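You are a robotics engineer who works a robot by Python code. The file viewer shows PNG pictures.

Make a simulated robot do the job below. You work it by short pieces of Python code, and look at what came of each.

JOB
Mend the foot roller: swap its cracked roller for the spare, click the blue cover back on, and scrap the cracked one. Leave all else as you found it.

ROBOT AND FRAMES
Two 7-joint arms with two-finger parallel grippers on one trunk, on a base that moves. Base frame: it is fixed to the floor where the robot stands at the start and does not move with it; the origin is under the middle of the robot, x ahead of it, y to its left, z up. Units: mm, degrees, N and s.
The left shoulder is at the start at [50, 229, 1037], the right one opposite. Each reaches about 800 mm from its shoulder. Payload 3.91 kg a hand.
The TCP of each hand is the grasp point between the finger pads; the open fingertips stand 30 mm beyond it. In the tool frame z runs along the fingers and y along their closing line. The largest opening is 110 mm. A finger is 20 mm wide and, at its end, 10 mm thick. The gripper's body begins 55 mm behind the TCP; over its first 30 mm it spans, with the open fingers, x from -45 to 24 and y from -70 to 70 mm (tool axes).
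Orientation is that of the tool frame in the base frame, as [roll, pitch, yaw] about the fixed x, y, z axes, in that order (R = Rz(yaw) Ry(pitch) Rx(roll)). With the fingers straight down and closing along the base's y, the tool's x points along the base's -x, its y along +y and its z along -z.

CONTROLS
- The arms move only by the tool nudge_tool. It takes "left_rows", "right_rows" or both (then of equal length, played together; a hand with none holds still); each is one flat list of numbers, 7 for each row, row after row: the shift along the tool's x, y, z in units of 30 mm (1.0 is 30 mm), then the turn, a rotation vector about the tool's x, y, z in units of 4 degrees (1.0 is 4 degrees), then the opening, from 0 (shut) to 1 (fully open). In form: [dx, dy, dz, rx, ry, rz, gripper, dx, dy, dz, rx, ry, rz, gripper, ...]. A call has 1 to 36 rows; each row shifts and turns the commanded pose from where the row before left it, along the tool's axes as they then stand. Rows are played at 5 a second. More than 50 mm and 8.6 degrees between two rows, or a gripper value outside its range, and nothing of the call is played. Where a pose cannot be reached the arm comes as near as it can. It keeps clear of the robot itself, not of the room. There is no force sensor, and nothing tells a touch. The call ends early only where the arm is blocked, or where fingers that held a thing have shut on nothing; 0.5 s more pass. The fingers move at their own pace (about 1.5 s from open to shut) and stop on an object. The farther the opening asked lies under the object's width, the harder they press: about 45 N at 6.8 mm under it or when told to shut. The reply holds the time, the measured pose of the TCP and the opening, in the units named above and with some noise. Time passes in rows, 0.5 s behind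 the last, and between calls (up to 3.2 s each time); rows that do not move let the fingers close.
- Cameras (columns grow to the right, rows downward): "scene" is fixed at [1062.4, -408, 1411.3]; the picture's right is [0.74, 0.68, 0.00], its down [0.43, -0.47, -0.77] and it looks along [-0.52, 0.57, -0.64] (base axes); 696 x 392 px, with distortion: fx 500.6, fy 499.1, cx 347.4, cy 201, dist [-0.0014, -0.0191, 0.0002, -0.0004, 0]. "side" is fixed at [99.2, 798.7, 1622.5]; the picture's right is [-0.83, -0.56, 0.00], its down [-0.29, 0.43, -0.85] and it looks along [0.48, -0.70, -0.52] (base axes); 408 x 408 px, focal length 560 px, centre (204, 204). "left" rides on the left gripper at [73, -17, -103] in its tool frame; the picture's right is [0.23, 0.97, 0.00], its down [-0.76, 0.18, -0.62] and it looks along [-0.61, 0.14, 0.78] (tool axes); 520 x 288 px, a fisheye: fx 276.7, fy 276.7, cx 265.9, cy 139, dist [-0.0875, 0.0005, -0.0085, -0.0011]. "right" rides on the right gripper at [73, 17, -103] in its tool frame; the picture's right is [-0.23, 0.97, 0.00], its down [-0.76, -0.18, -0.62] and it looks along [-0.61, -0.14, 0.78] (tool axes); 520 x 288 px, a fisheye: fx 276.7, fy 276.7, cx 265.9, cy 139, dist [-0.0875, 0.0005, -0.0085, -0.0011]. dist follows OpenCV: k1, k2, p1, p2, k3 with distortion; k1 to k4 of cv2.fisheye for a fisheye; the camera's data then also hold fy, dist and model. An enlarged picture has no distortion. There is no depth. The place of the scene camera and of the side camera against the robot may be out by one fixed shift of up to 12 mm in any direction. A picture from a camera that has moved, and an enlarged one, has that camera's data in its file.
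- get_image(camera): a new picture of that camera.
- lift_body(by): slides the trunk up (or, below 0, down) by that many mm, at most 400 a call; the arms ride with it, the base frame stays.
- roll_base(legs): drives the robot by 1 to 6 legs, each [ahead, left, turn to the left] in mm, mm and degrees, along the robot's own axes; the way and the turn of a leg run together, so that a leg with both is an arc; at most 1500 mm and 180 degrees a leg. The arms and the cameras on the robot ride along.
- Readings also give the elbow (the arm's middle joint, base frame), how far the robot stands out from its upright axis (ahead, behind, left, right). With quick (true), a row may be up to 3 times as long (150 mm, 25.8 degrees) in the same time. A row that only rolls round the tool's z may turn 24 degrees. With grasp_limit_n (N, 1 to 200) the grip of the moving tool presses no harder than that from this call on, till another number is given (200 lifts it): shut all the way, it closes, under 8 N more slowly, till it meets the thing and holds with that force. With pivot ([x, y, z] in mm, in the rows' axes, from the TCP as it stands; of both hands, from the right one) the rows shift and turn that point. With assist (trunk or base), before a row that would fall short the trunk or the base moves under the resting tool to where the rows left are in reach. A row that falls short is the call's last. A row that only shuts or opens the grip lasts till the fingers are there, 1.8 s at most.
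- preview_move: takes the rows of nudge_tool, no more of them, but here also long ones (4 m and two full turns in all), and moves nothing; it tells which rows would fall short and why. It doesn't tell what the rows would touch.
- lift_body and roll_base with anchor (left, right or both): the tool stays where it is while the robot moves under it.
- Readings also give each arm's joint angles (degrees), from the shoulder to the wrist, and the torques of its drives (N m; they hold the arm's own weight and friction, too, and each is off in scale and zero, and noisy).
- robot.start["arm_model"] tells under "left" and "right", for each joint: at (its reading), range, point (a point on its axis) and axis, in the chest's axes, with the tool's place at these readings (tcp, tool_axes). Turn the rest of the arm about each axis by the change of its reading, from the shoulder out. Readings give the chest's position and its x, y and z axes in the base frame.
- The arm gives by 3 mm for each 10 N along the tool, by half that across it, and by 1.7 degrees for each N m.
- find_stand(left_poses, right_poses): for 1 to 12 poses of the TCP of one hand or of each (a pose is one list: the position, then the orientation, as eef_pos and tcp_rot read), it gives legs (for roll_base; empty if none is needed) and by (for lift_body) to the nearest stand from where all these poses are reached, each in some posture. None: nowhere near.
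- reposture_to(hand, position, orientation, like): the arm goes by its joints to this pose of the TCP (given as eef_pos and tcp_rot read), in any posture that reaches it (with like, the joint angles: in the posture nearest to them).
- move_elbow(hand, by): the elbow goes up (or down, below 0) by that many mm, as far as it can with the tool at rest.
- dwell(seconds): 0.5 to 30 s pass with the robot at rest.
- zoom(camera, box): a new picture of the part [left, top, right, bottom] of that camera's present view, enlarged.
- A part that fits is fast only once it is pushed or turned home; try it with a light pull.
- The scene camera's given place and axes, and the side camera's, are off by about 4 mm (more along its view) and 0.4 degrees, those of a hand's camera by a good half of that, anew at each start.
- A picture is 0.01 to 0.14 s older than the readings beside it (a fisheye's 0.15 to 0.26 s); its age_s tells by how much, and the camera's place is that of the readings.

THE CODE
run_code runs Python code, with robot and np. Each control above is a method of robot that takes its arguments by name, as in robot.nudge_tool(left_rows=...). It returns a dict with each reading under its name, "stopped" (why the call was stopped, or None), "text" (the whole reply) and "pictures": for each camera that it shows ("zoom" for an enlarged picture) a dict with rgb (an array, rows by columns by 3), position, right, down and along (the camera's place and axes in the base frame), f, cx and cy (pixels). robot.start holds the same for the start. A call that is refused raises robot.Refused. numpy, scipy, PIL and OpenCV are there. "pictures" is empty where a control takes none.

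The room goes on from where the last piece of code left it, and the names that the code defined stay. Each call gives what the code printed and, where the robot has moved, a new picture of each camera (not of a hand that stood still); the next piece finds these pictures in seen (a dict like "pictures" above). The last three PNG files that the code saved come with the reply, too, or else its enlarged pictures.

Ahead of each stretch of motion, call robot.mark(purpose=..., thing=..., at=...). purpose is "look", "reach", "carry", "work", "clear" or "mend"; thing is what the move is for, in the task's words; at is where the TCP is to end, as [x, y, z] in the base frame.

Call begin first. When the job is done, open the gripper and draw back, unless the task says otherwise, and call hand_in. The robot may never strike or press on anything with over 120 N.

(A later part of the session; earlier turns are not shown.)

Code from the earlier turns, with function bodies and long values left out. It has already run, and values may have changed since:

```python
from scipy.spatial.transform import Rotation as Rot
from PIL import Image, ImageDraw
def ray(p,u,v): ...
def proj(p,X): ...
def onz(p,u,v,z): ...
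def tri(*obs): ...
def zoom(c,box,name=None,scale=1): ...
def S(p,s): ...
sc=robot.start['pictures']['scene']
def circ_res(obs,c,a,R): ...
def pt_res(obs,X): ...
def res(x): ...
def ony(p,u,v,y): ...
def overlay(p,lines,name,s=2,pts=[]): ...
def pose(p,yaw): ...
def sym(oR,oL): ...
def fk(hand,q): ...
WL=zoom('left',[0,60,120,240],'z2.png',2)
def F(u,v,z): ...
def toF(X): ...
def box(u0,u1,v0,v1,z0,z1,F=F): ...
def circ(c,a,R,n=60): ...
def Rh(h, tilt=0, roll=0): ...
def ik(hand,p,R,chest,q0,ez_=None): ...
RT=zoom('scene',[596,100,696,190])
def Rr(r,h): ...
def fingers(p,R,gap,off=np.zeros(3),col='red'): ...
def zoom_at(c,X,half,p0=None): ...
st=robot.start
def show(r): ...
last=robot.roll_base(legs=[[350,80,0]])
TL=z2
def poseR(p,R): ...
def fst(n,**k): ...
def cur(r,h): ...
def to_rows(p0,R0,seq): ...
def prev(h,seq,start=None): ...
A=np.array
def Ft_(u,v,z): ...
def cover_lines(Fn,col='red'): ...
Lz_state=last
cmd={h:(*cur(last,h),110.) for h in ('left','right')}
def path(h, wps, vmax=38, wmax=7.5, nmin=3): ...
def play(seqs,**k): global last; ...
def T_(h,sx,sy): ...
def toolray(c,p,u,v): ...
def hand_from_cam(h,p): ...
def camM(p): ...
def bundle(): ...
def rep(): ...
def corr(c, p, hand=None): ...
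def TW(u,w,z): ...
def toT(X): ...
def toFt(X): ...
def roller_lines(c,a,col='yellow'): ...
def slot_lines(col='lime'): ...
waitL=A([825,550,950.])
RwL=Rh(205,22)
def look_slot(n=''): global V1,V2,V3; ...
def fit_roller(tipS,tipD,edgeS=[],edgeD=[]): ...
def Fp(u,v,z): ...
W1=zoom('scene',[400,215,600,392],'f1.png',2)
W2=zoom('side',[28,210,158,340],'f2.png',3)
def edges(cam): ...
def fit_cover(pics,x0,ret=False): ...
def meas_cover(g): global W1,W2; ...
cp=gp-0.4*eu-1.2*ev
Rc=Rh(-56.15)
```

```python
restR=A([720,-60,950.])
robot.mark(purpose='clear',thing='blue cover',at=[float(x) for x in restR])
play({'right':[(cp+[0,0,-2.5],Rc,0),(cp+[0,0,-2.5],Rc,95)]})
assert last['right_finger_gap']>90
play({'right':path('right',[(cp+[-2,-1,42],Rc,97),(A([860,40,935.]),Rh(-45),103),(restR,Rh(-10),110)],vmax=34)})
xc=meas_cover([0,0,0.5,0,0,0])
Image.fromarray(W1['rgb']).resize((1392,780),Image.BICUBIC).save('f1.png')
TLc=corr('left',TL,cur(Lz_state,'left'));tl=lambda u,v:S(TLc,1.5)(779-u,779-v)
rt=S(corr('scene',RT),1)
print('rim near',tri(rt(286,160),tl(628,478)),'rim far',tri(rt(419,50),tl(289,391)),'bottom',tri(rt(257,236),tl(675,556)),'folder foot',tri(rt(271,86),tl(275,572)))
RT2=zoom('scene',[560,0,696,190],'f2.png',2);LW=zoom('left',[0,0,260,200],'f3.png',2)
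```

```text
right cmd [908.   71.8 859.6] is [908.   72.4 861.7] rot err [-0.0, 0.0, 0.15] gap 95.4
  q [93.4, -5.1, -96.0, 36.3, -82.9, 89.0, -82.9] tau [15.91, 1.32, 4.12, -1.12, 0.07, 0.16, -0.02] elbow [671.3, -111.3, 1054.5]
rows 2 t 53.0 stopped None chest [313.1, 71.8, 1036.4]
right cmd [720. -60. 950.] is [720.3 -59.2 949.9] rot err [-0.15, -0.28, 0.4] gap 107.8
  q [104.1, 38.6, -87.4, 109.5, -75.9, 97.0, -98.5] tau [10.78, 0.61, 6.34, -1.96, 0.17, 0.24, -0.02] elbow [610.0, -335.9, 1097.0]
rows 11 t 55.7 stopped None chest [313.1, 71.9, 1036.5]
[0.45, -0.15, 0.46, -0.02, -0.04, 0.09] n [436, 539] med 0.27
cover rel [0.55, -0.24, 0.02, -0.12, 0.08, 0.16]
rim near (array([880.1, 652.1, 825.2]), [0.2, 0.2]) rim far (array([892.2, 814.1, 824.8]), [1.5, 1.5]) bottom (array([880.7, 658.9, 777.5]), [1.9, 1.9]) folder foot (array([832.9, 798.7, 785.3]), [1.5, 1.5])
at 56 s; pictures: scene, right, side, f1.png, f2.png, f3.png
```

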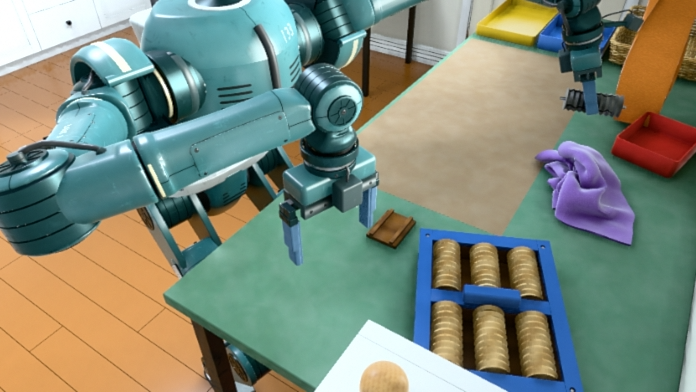

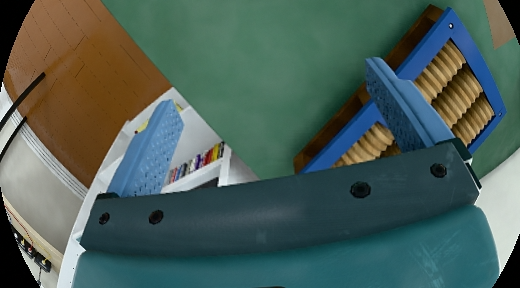

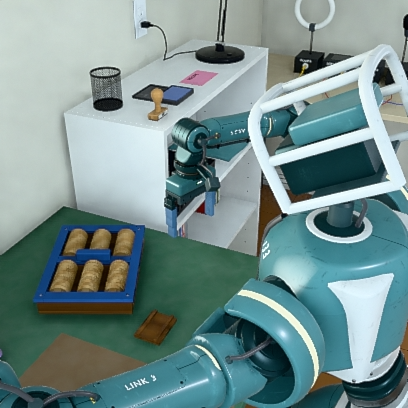

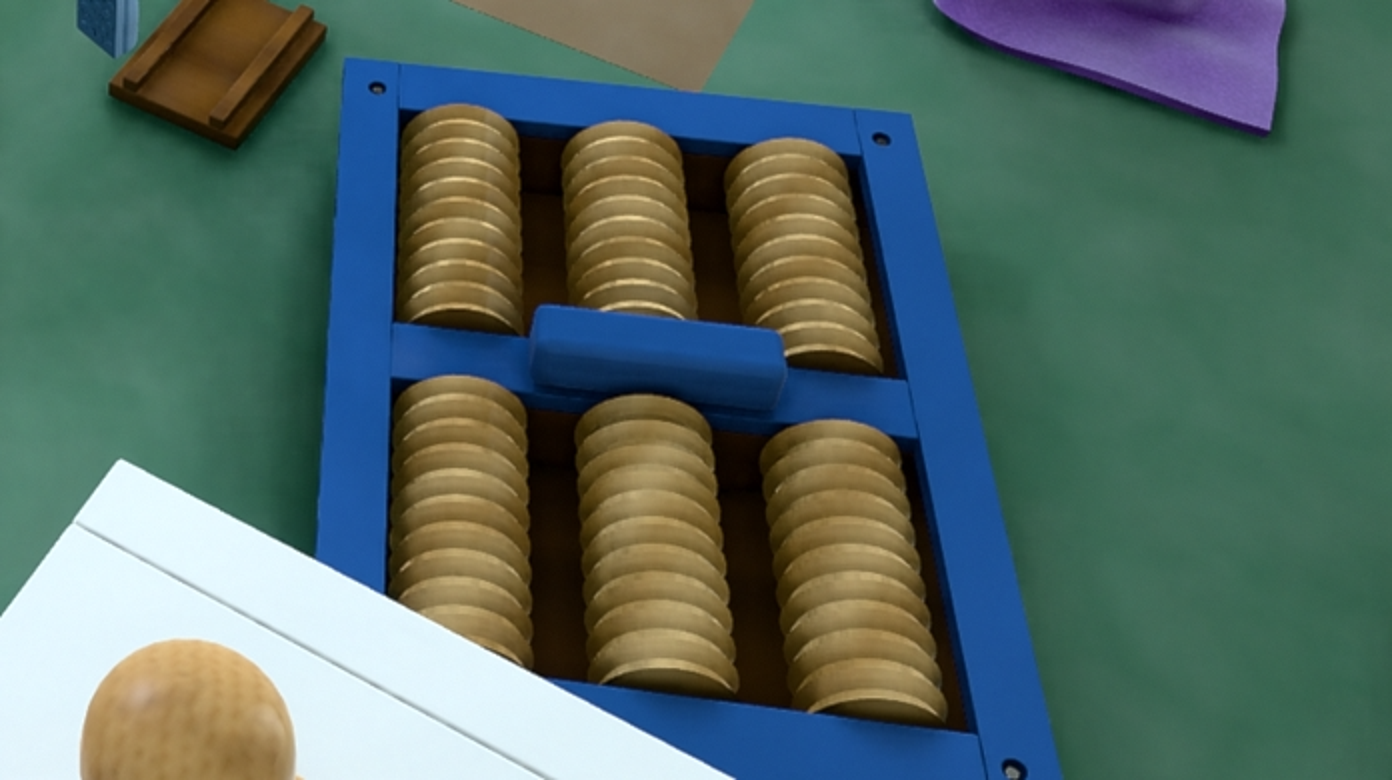

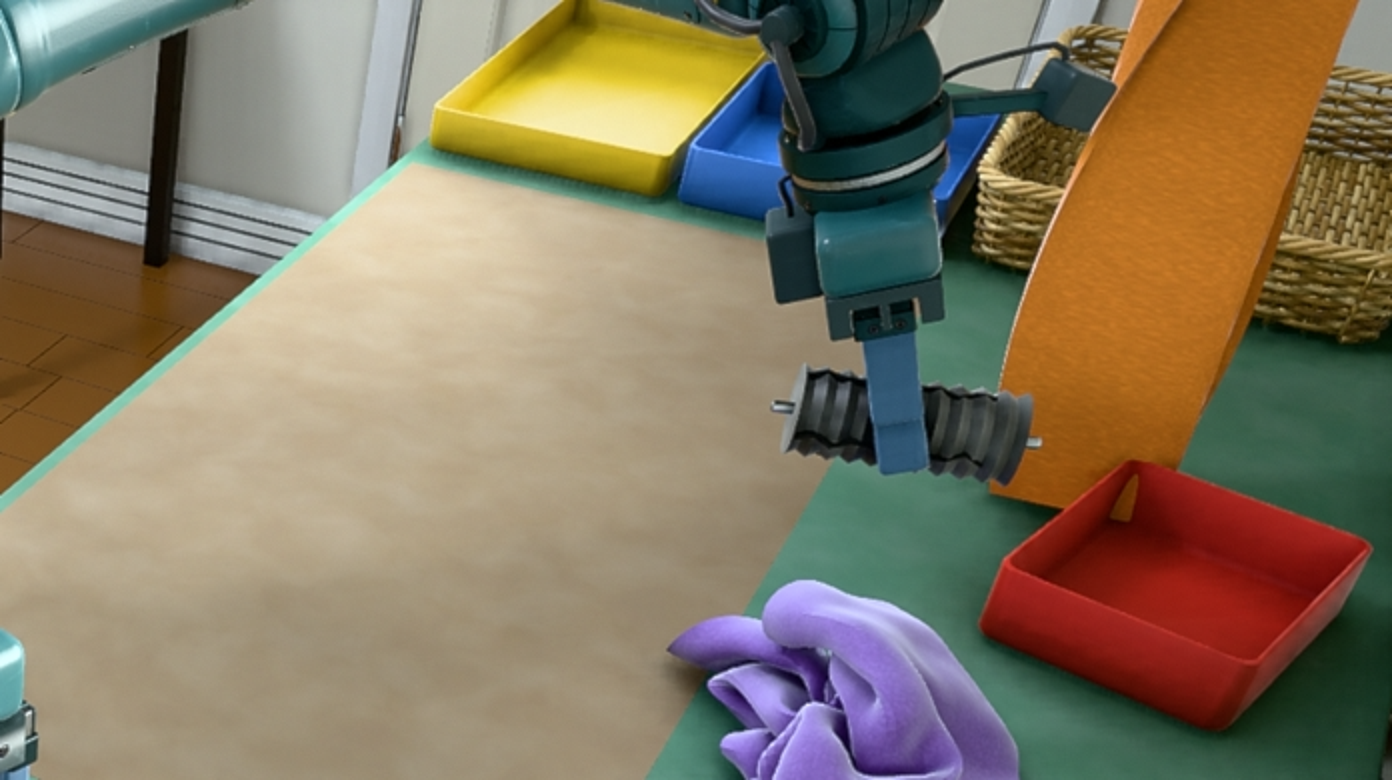

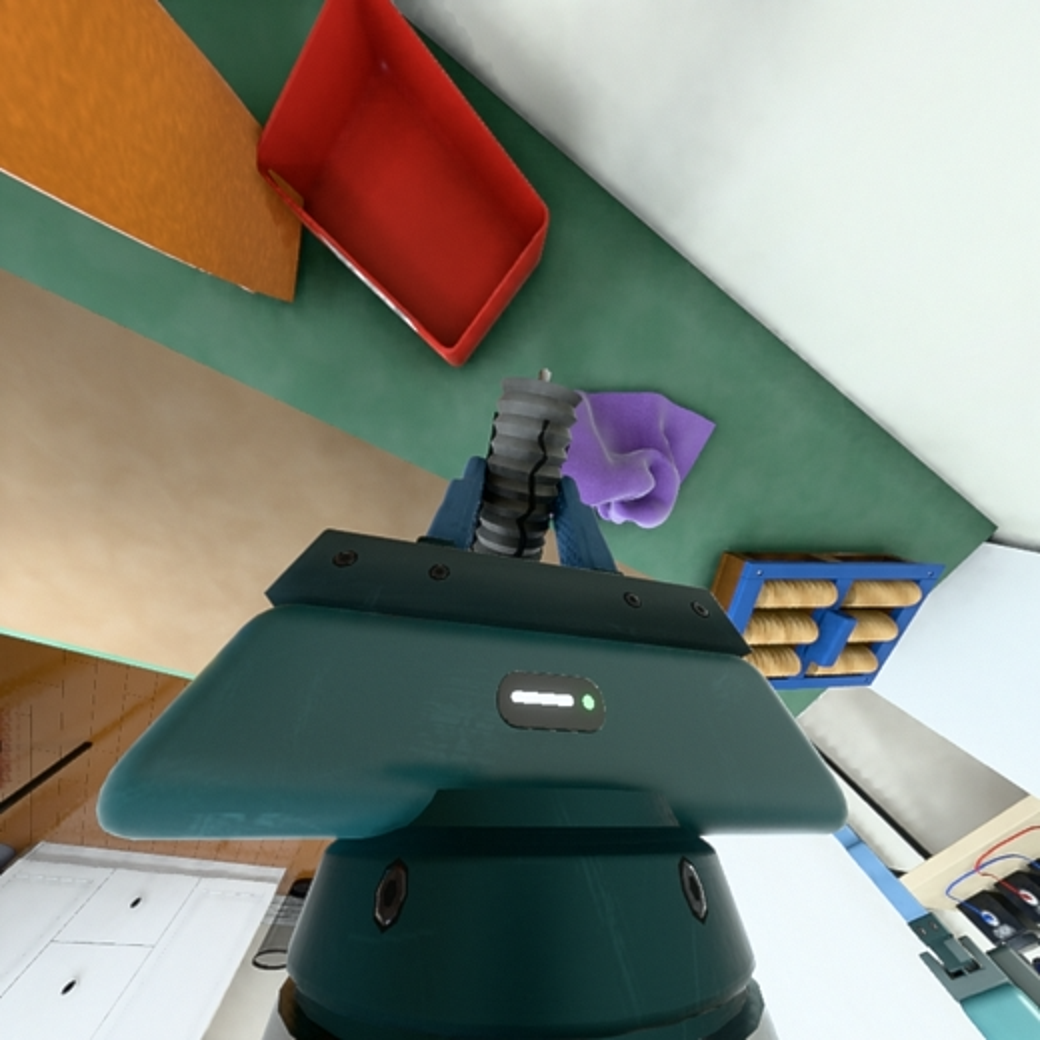

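```python
lw=S(corr('left',LW,cur(last,'left')),2);r2_=S(corr('scene',RT2),2)
rim=[onz(*rt(*q),825) for q in [(286,160),(551,268),(678,140),(419,50)]];print(rim,np.mean(rim,0))
print([onz(*lw(*q),825) for q in [(457,370),(551,211),(255,166)]])
edge=A([(998,484),(1000,390),(1020,310),(1050,225),(1088,140),(1125,85),(1160,35),(1183,0)],float)
ee=np.concatenate([np.linspace(a,b,15) for a,b in zip(edge,edge[1:])])
for q in [(293,303),(230,283),(150,250),(75,210),(2,170)]:
    c=[tri(lw(*q),r2_(*e)) for e in ee];print(min(c,key=lambda t:t[1][0]))
for q in [(200,535),(100,480),(2,428)]:
    c=[tri(tl(*q),r2_(*e)) for e in ee];print('TL',min(c,key=lambda t:t[1][0]))
print('cloth top',tri(r2_(800,585),lw(560,470)))
print(Rh(245,22)[:,2])
def Rdrop(h,roll):
    a=A([np.cos(np.radians(h)),np.sin(np.radians(h)),0]);return Rot.from_rotvec(a*np.radians(roll)).as_matrix()@Rh(h,22)
RD=Rdrop(248,13);print(np.round(RD[:,2],2).tolist())
rc=A([947,720,779.6+2.5+22+1.5]);gd=rc-21*RD[:,2];wr=gd-190*RD[:,2];print(gd,wr)
for b in [(-30,150),(-40,200),(-48,240)]:
    sh=A([313+b[0]+50,72+b[1]+229,1037]);print(b,np.linalg.norm(wr-sh),np.linalg.norm(wr+[0,0,70]-sh))
print([ (gd+RD@A(x)) for x in [(24,-70,-55),(24,70,-55),(-45,-70,-55),(-45,70,-55),(95,-20,-105)]])
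```

```text
[array([880.1, 652. , 825. ]), array([1005.1,  641.8,  825. ]), array([1018.9,  804.7,  825. ]), array([892.4, 810.4, 825. ])] [949.1 727.2 825. ]
[array([872.5, 641.5, 825. ]), array([1006.8,  643.5,  825. ]), array([892.3, 815.2, 825. ])]
(array([834.2, 754.2, 839.9]), [0.0, 0.0])
(array([820.8, 777.2, 855.3]), [0.3, 0.3])
(array([801.5, 866.7, 813.4]), [1.0, 1.0])
(array([805.8, 826.2, 878.3]), [0.0, 0.0])
(array([808.8, 807. , 911.7]), [0.1, 0.1])
TL (array([826.4, 800.4, 814. ]), [0.6, 0.6])
TL (array([816.8, 793. , 854.4]), [0.6, 0.6])
TL (array([812.6, 799.1, 879.7]), [0.1, 0.1])
cloth top (array([840.5, 515.4, 853.7]), [18.8, 18.8])
[ 0.2  0.3 -0.9]
[0.33, 0.27, -0.9]
[940.  714.3 824.6] [876.6 663.2 996.2]
(-30, 150) 584.9595152968444 584.2676330424763
(-40, 200) 578.2987305165548 577.5988696334139
(-48, 240) 576.1725882594994 575.4701416636568
[array([864.9, 746.5, 867.3]), array([991.3, 695.4, 898.8]), array([846.3, 685. , 842.1]), array([972.8, 633.9, 873.6]), array([912.5, 778. , 949.6])]
at 56 s; pictures: none, as the robot has not moved
```

```python
wlc=S(corr('left',WL,cur(st,'left')),2)
for q in [(932,978),(880,890),(843,843),(800,725)]:
    o,d=ray(*wlc(*q));print([o+d*(x-o[0])/d[0] for x in (790,810,830)])
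plc=corr('left',Lz_state['pictures']['left'],cur(Lz_state,'left')) if 'left' in Lz_state['pictures'] else None
RD=Rdrop(240,12);rc=A([950,717,779.6+2.5+22+1.5]);gd=rc-21*RD[:,2];wr=gd-190*RD[:,2];print(gd,wr)
b=(-30,135);sh=A([313+b[0]+50,72+b[1]+229,1037]);print(np.linalg.norm(wr-sh))
K=[(24,-70,-55),(-45,-70,-55),(24,-70,-110),(95,-35,-105),(73,-40,-105),(60,-22,0)]
print(A([gd+RD@A(x) for x in K]));print(A([waitL+[b[0],b[1],0]+RwL@A(x) for x in K]))
```

```text
[array([ 790. ,  806.8, 1254.7]), array([ 810. ,  832.5, 1259.5]), array([ 830. ,  858.2, 1264.2])]
[array([ 790. ,  813. , 1198.1]), array([ 810. ,  839. , 1200.4]), array([ 830. ,  865. , 1202.8])]
[array([ 790. ,  800. , 1159.7]), array([ 810. ,  825.5, 1160.4]), array([ 830. ,  850.9, 1161.1])]
[array([ 790. ,  876.3, 1021. ]), array([ 810. ,  904.9, 1015.8]), array([ 830. ,  933.6, 1010.6])]
[942.6 712.2 824.6] [875.3 668.9 997. ]
591.5043740876977
[[873.3 754.1 868.8]
 [846.  696.  843.5]
 [853.8 741.6 918.6]
 [913.3 785.4 947.4]
 [900.4 769.3 938.3]
 [947.7 773.5 842.1]]
[[ 766.9  749.1 1010. ]
 [ 708.9  722.1  984.1]
 [ 748.2  740.4 1061. ]
 [ 824.4  737.3 1082.9]
 [ 803.8  733.2 1074.7]
 [ 836.1  728.4  972.5]]
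at 56 s; pictures: none, as the robot has not moved
```

```python
RD=Rdrop(240,14);rc=A([950,717,779.6+2.5+22+1.5]);gd=rc-21*RD[:,2]
robot.mark(purpose='carry',thing='cracked roller',at=[float(x) for x in gd])
before=last
last=robot.roll_base(legs=[[-30,140,0]]);print(last['text'])
for h in ('left','right'): cmd[h]=(*cur(last,h),cmd[h][2])
seq=path('left',[(gd+[-38,-20,95],Rdrop(232,11),0),(gd+[0,0,55],RD,0)],vmax=28,wmax=6)
print(A([s[0] for s in seq]));pv=prev('left',seq+[(gd,RD,0)],cmd['left'][:2]);print(pv)
```

```text
t: 57.6
left_eef_pos: [793.2, 690.0, 947.4]
left_tcp_rot: [-180.0, -21.6, 24.9]
left_finger_gap: 42.1
left_joint angles: [123.5, 70.2, -117.2, 89.0, -93.8, 78.6, 42.3]
left_joint torques: [9.93, -7.55, 8.23, -0.44, -0.43, -0.3, -0.07]
left_elbow: [437.4, 727.3, 1096.7]
right_eef_pos: [689.4, 81.3, 950.0]
right_tcp_rot: [-179.9, 0.2, 170.4]
right_finger_gap: 107.8
right_joint angles: [104.1, 38.6, -87.5, 109.4, -75.9, 97.0, -98.5]
right_joint torques: [11.06, 1.34, 6.49, -1.61, 0.09, 0.1, -0.02]
right_elbow: [578.0, -195.9, 1099.8]
trunk travel left (down, up): [-256.0, 247.0]
robot x, y, heading: [281.0, 214.2, 0.0]
stands out: [553.0, 295.0, 575.0, 466.0]
chest position: [281.5, 212.3, 1036.1]
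chest axes: [[1.0, 0.0006, -0.0002], [-0.0006, 1.0, 0.0001], [0.0002, -0.0001, 1.0]]
[[802.1 690.  947.2]
 [819.4 690.1 945.8]
 [844.  690.4 941.3]
 [867.3 691.  934.6]
 [889.4 691.8 926.1]
 [910.2 693.5 915.8]
 [926.6 701.4 899.7]
 [937.  708.8 886.4]
 [942.  712.5 879.5]]
every row is in reach
at 58 s; pictures: scene, right, left, side
```

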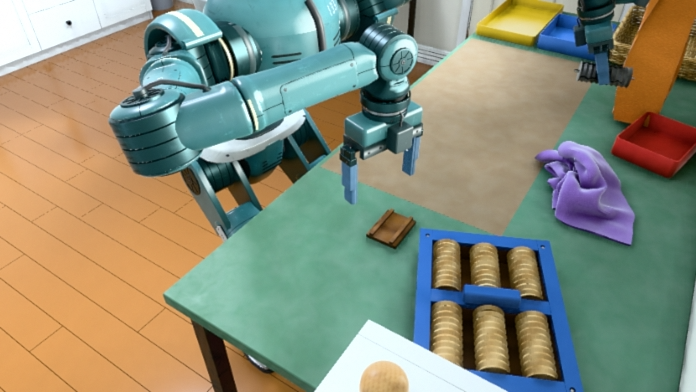

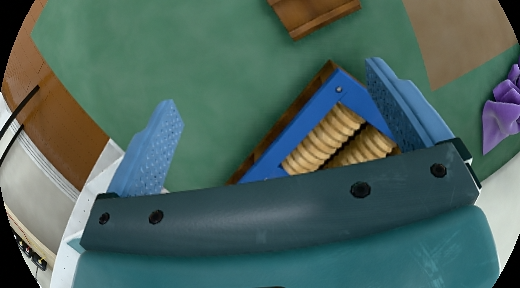

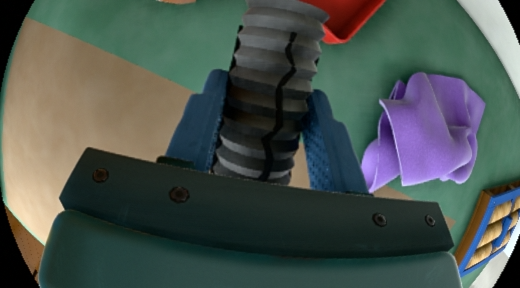

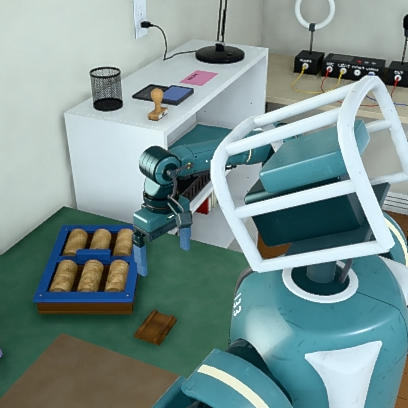

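```python
play({'left':seq})
zoom('scene',[540,20,696,200],'f2.png',2);LW2=zoom('left',[60,0,460,200])
ax=A([np.cos(np.radians(60)),np.sin(np.radians(60)),0])
overlay(corr('left',LW2,cur(last,'left')),[(rim+[rim[0]],'lime')]+roller_lines(rc,ax),'f3.png',2)
```

```text
left cmd [942.  712.5 879.5] is [941.2 712.  881.4] rot err [0.2, -0.24, -0.04] gap 42.1
  q [99.8, 42.5, -112.2, 41.7, -86.3, 62.1, 63.4] tau [15.24, -2.55, 6.24, -1.24, -0.38, -0.49, -0.09] elbow [567.9, 635.7, 1070.2]
rows 9 t 59.9 stopped None chest [281.3, 212.8, 1036.1]
at 60 s; pictures: scene, left, side, f2.png, f3.png
```

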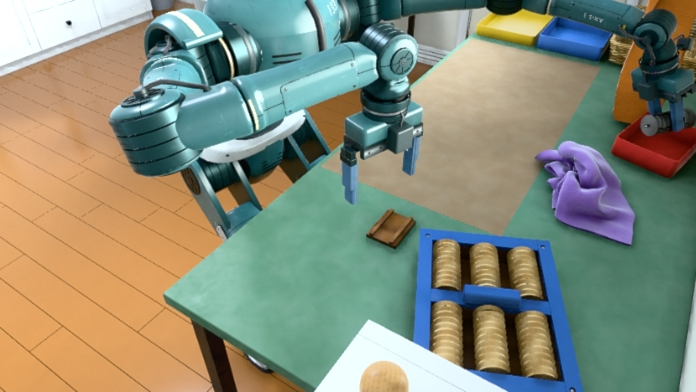

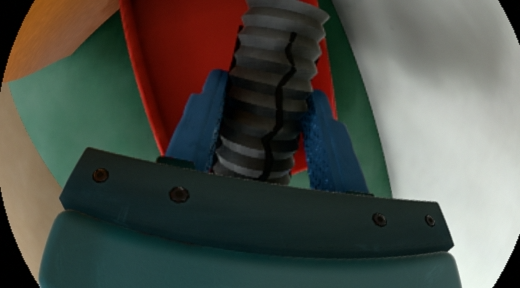

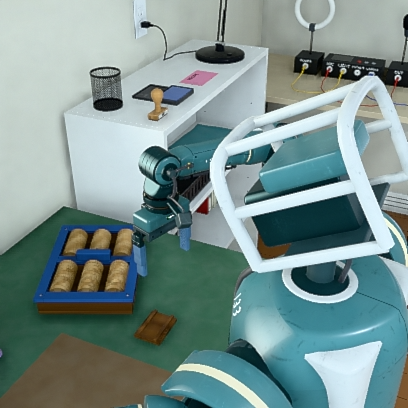

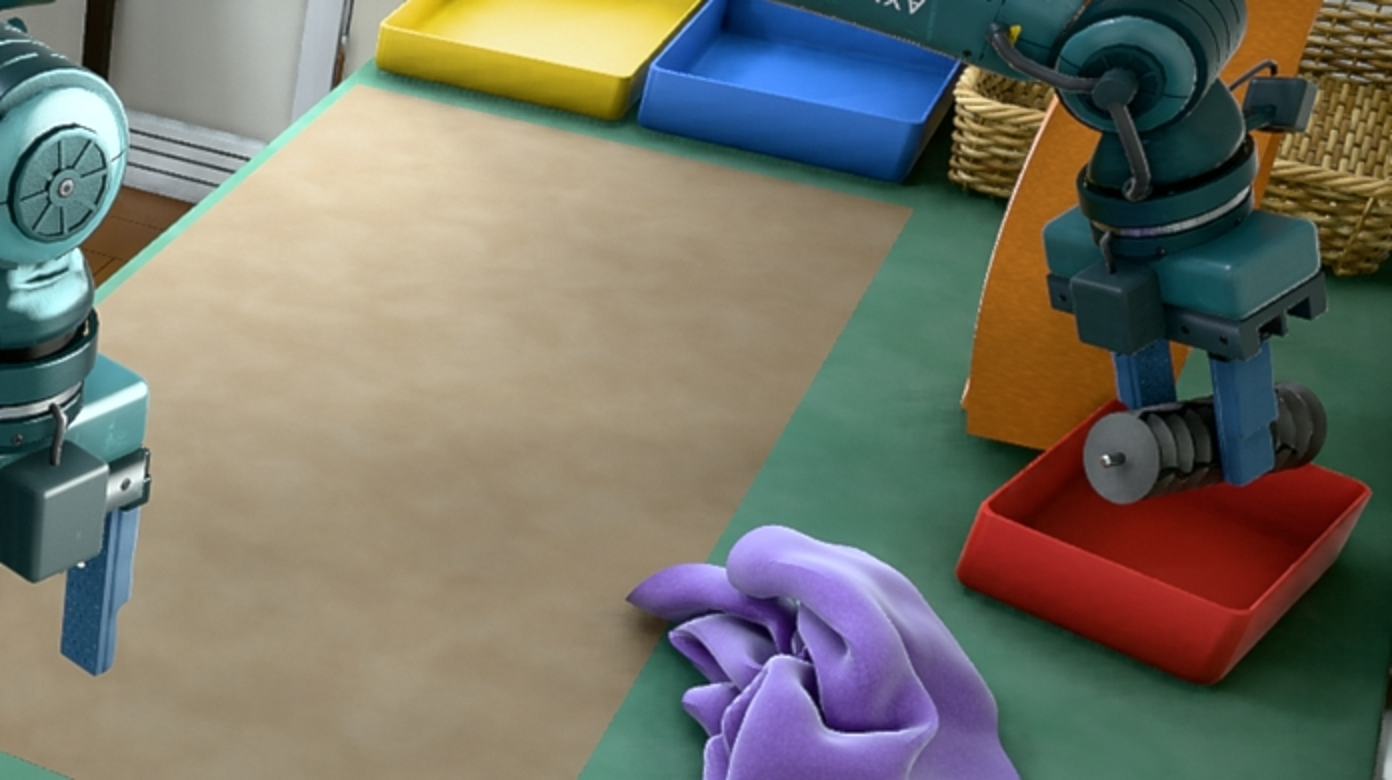

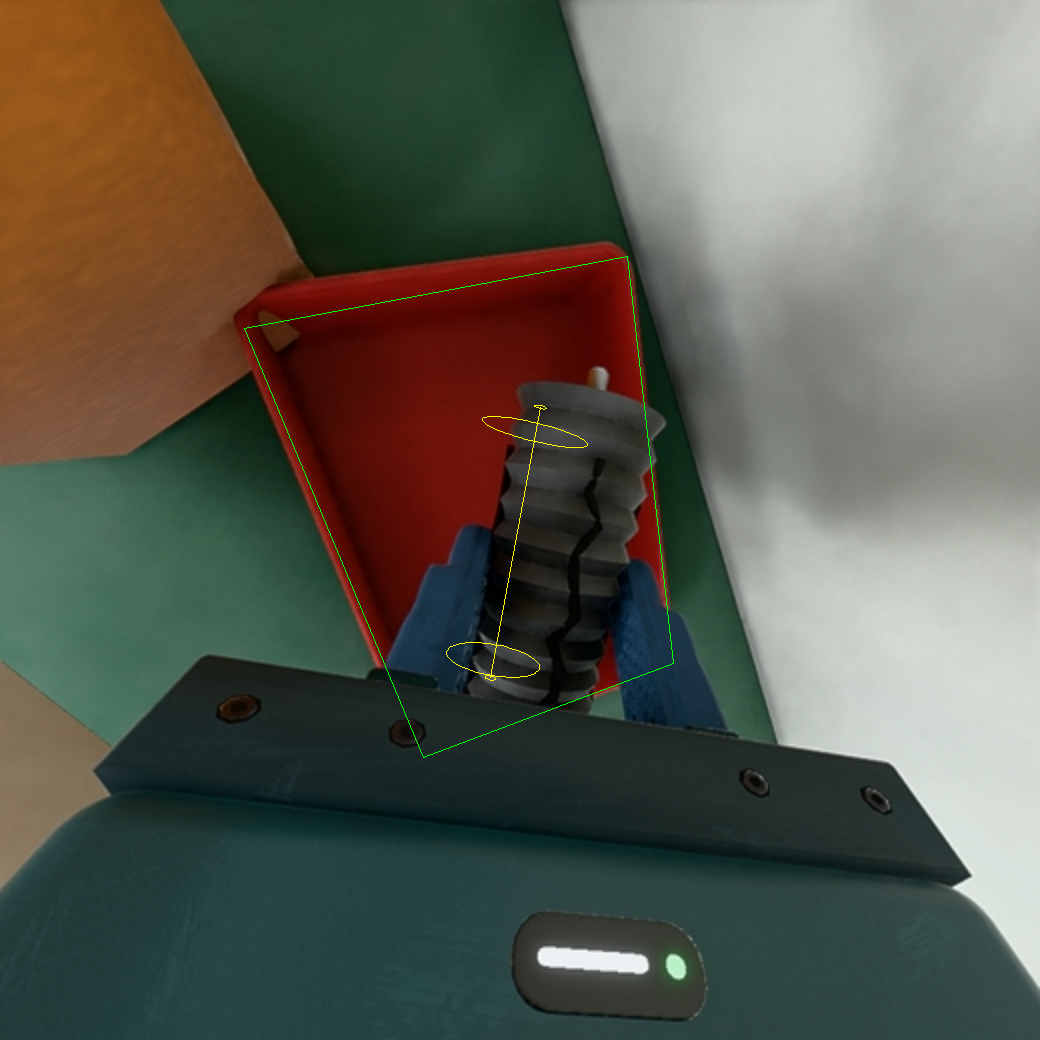

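```python
gd2=gd+[1,3,0]
play({'left':path('left',[(gd2,RD,0)],vmax=14)})
zoom('scene',[580,90,696,190],'f1.png',2)
p,R=cur(last,'left')
if np.linalg.norm(p-gd2)<4:
    robot.mark(purpose='clear',thing='cracked roller',at=[720,560,970])
    play({'left':[(gd2,RD,58)]})
zoom('scene',[580,90,696,190],'f2.png',2);zoom('left',[60,0,460,200],'f3.png',2);
```

```text
left cmd [943.  715.5 824.5] is [942.5 716.5 827. ] rot err [0.24, -0.16, -0.1] gap 42.1
  q [93.3, 41.4, -111.5, 38.8, -85.9, 56.6, 62.9] tau [15.04, -2.13, 6.35, -1.56, -0.24, -0.34, -0.05] elbow [574.4, 632.4, 1042.8]
rows 6 t 61.5 stopped None chest [281.3, 212.8, 1036.1]
left cmd [943.  715.5 824.5] is [942.6 716.4 827.1] rot err [0.24, -0.16, -0.1] gap 57.8
  q [93.3, 41.4, -111.5, 38.8, -85.9, 56.6, 62.9] tau [14.44, -1.24, 5.38, -1.21, -0.22, -0.37, -0.09] elbow [574.4, 632.4, 1042.8]
rows 1 t 62.5 stopped None chest [281.2, 212.7, 1036.1]
at 63 s; pictures: scene, left, side, f1.png, f2.png, f3.png
```

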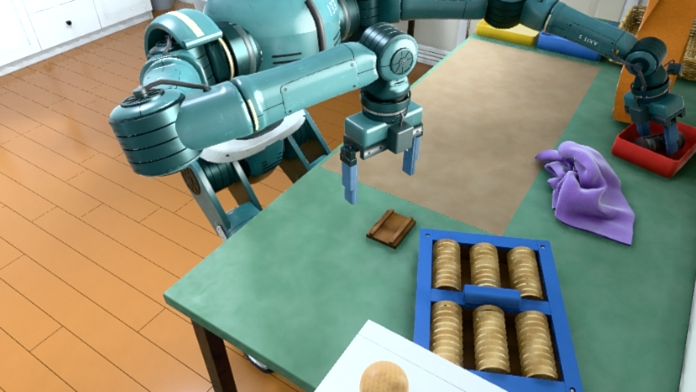

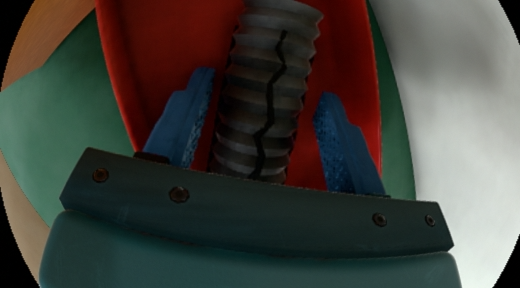

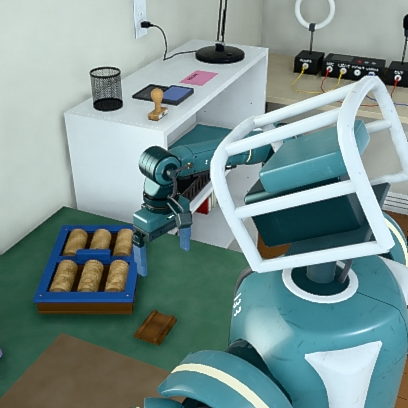

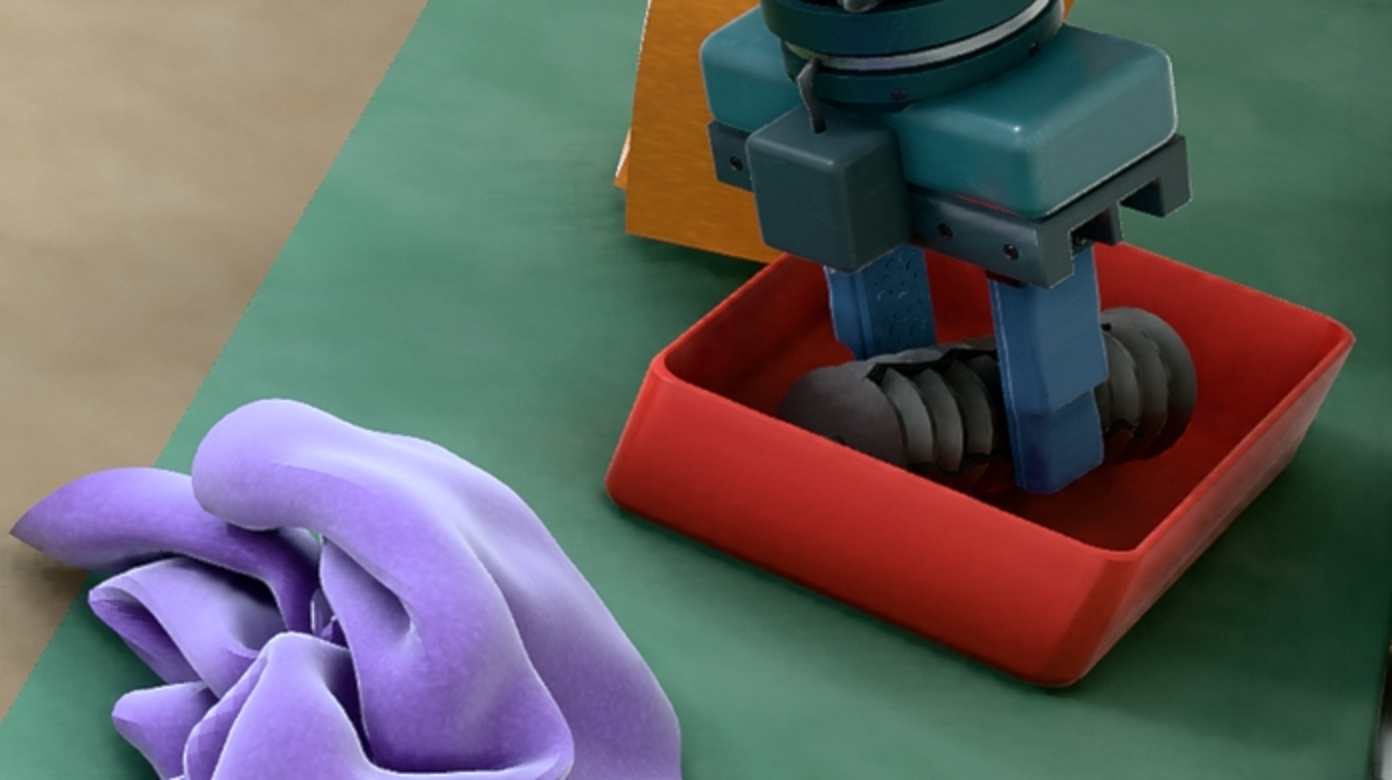

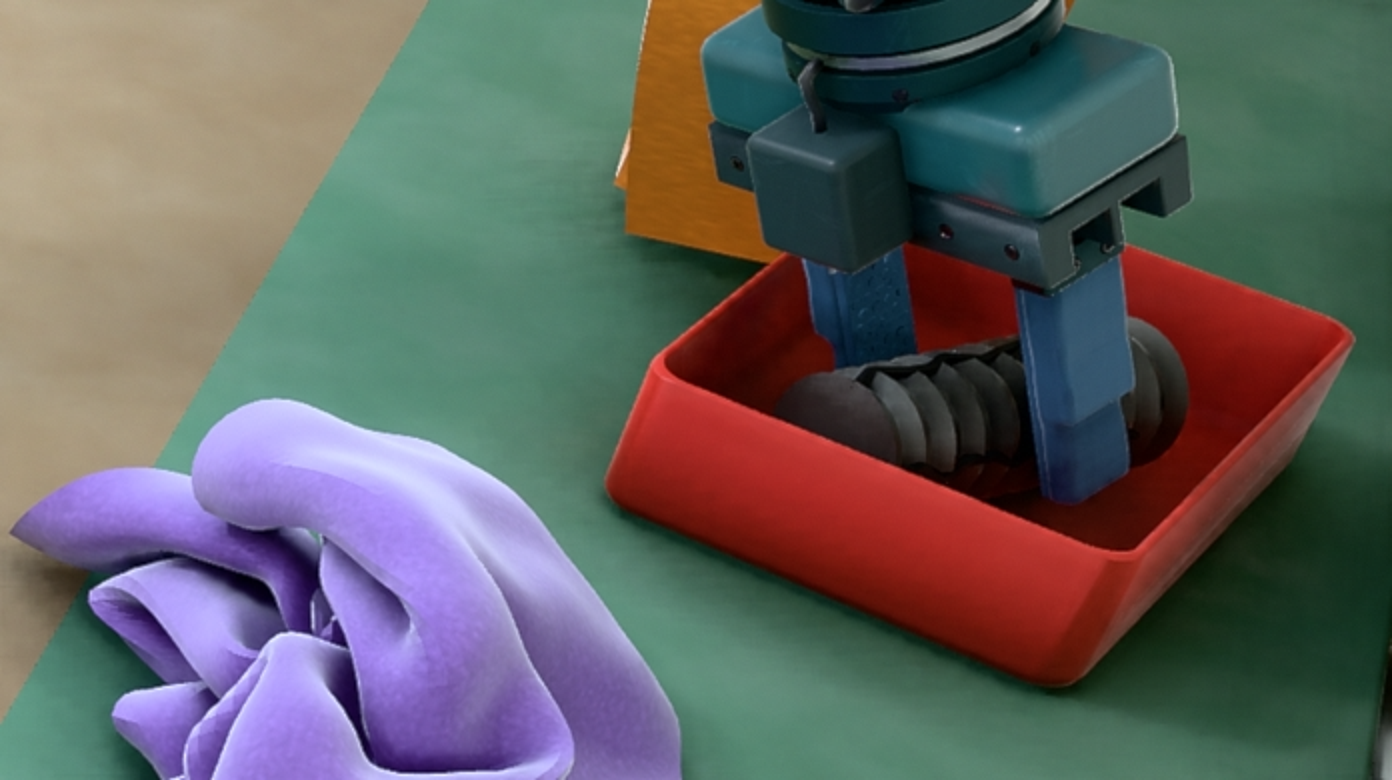

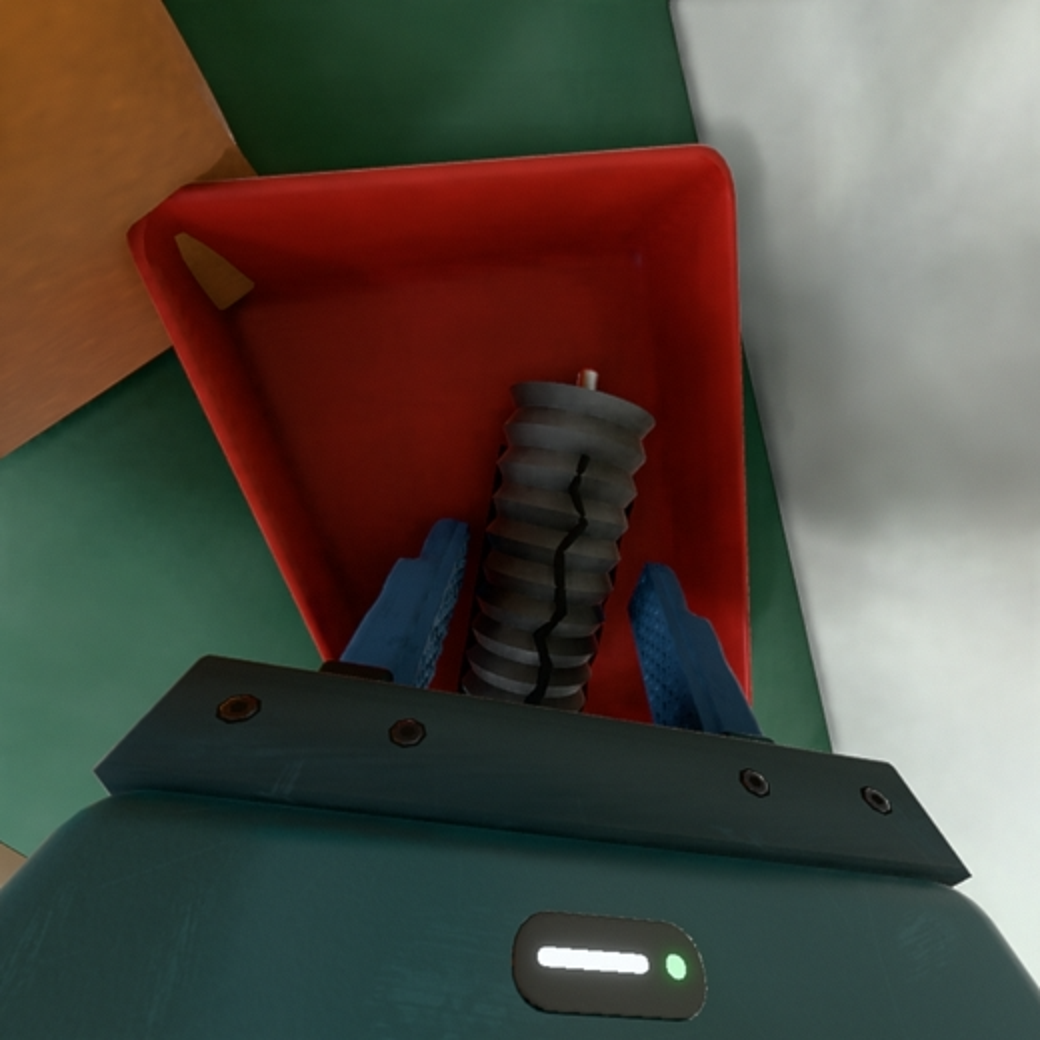

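```python
restL=A([740,570,970.])
robot.mark(purpose='clear',thing='cracked roller',at=[float(x) for x in restL])
play({'left':path('left',[(gd2-45*RD[:,2],RD,58),(gd2-100*RD[:,2],Rdrop(236,12),72),(restL,Rh(205,10),110)],vmax=32,wmax=6)})
xc=meas_cover([0,0,0.5,0,0,0])
zoom('scene',[350,90,696,392],'f1.png',2);zoom('side',[28,210,190,360],'f2.png',3)
now=robot.get_image(camera='scene')['pictures']['scene']
Image.fromarray(np.vstack([sc['rgb'],now['rgb']])).save('f3.png')
```

```text
left cmd [740. 570. 970.] is [739.9 570.3 971.1] rot err [0.17, -0.36, -0.2] gap 108.5
  q [126.4, 64.6, -113.4, 102.5, -82.3, 91.4, 59.9] tau [9.14, -6.49, 8.05, -1.46, -0.14, -0.11, -0.01] elbow [456.1, 709.9, 1117.9]
rows 12 t 65.3 stopped None chest [282.7, 212.0, 1036.2]
[0.4, -0.15, 0.5, -0.04, -0.04, 0.08] n [434, 447] med 0.27
cover rel [0.5, -0.23, 0.06, -0.13, 0.07, 0.15]
at 65 s; pictures: scene, left, side, f1.png, f2.png, f3.png
```

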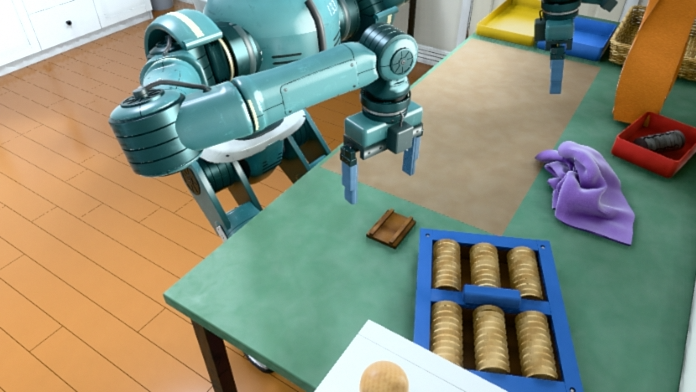

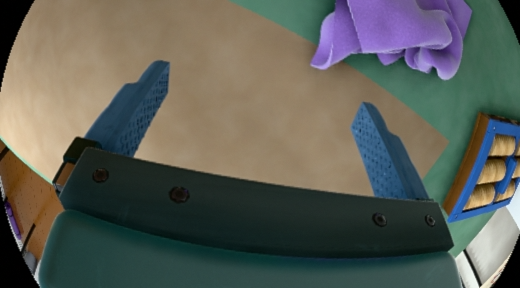

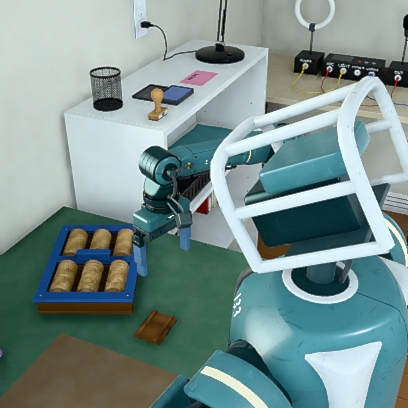

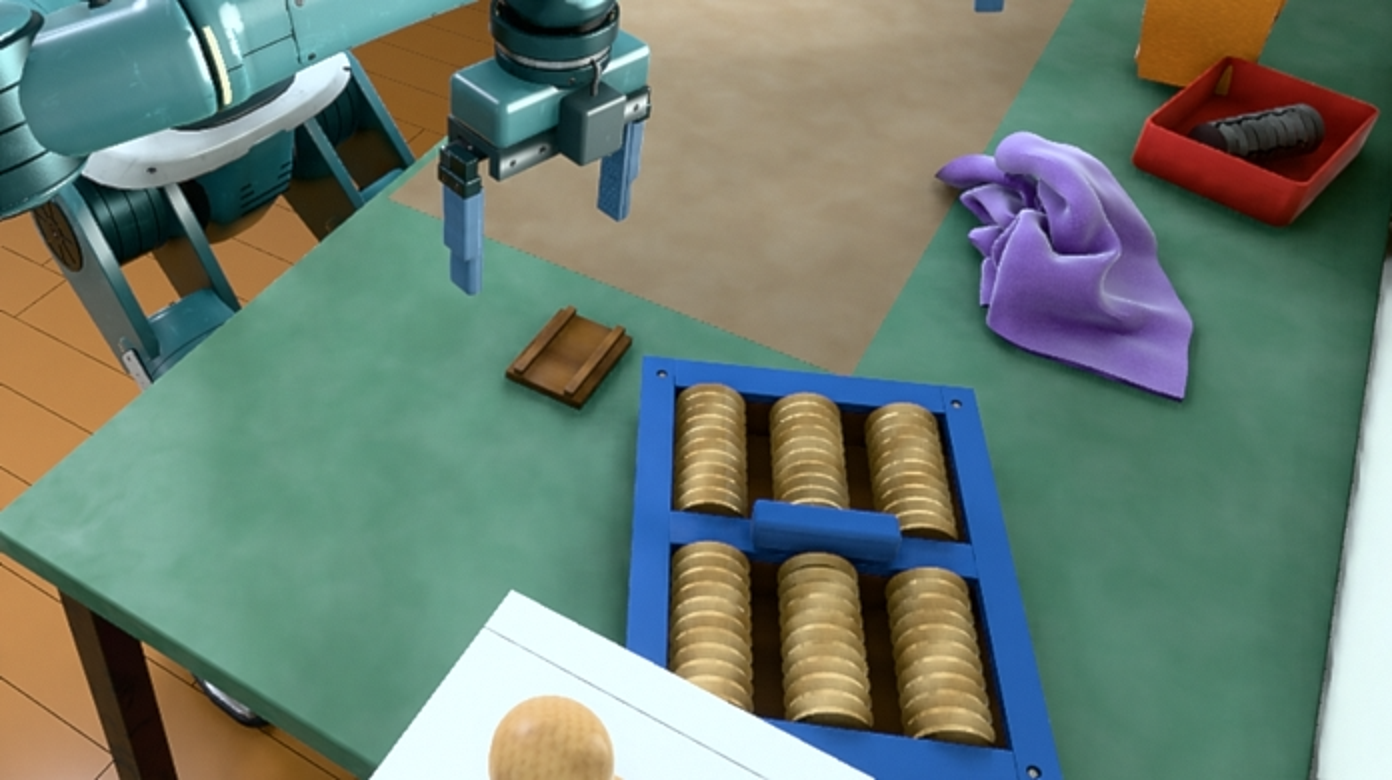

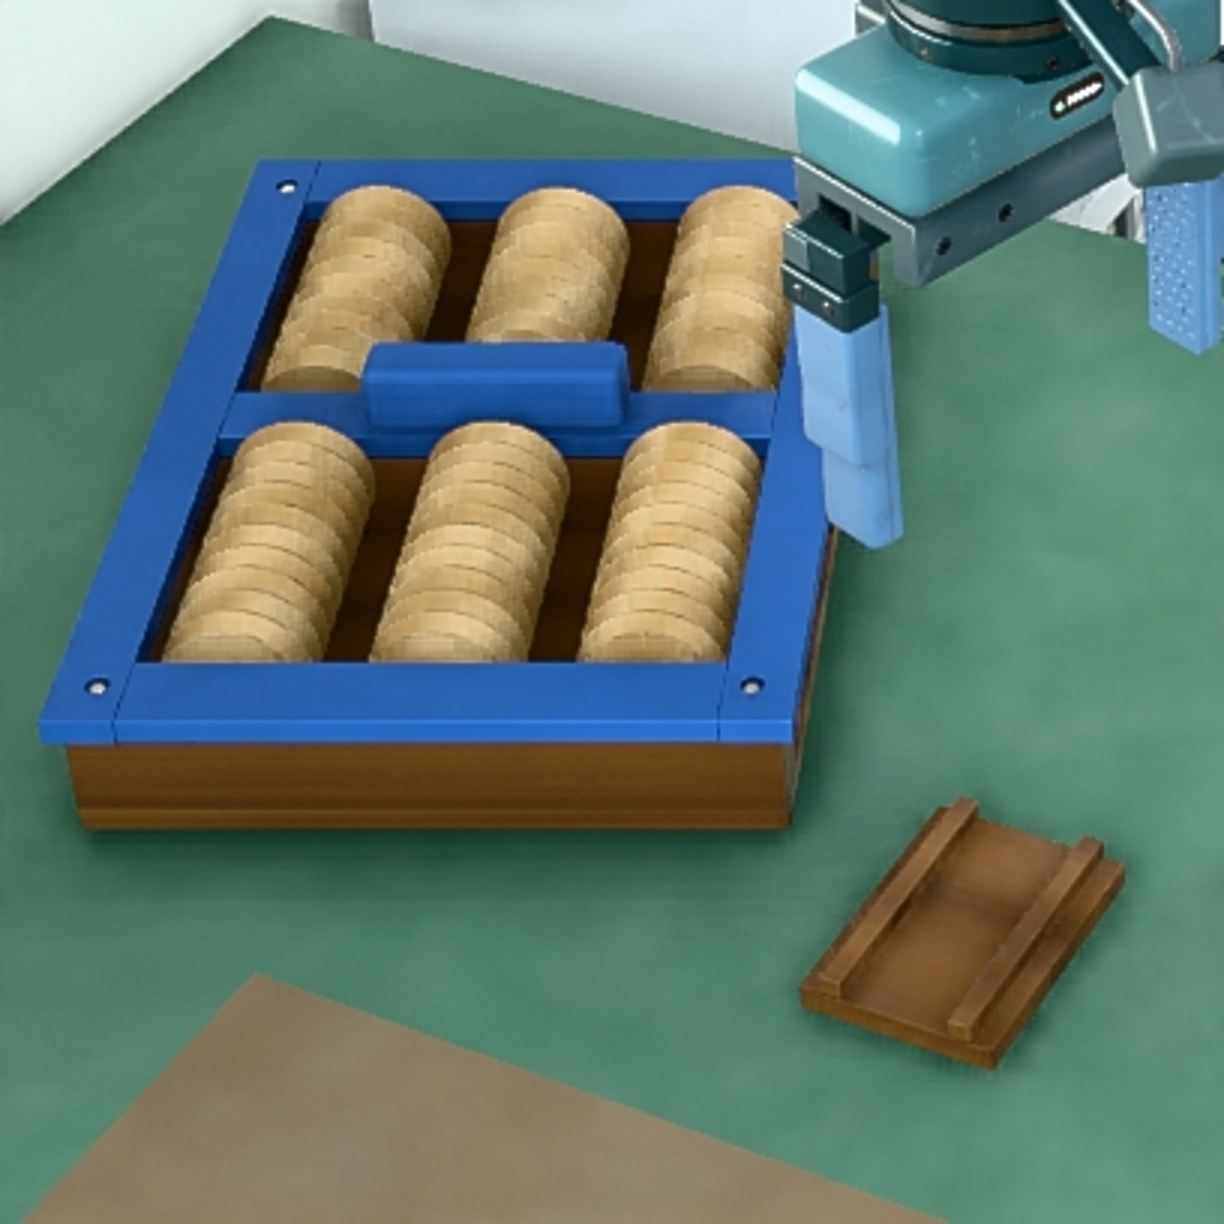

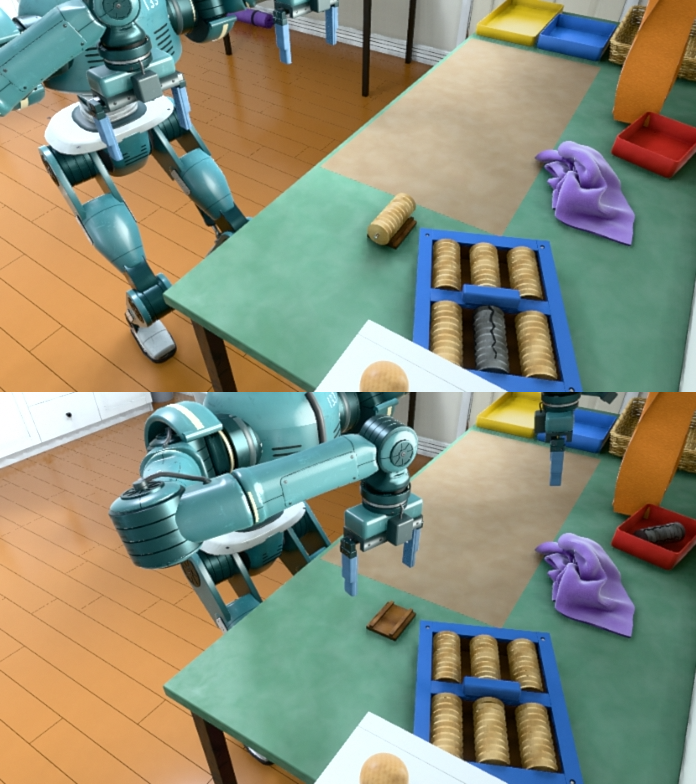

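Request:
hand_in()

```text
Handed in.
```

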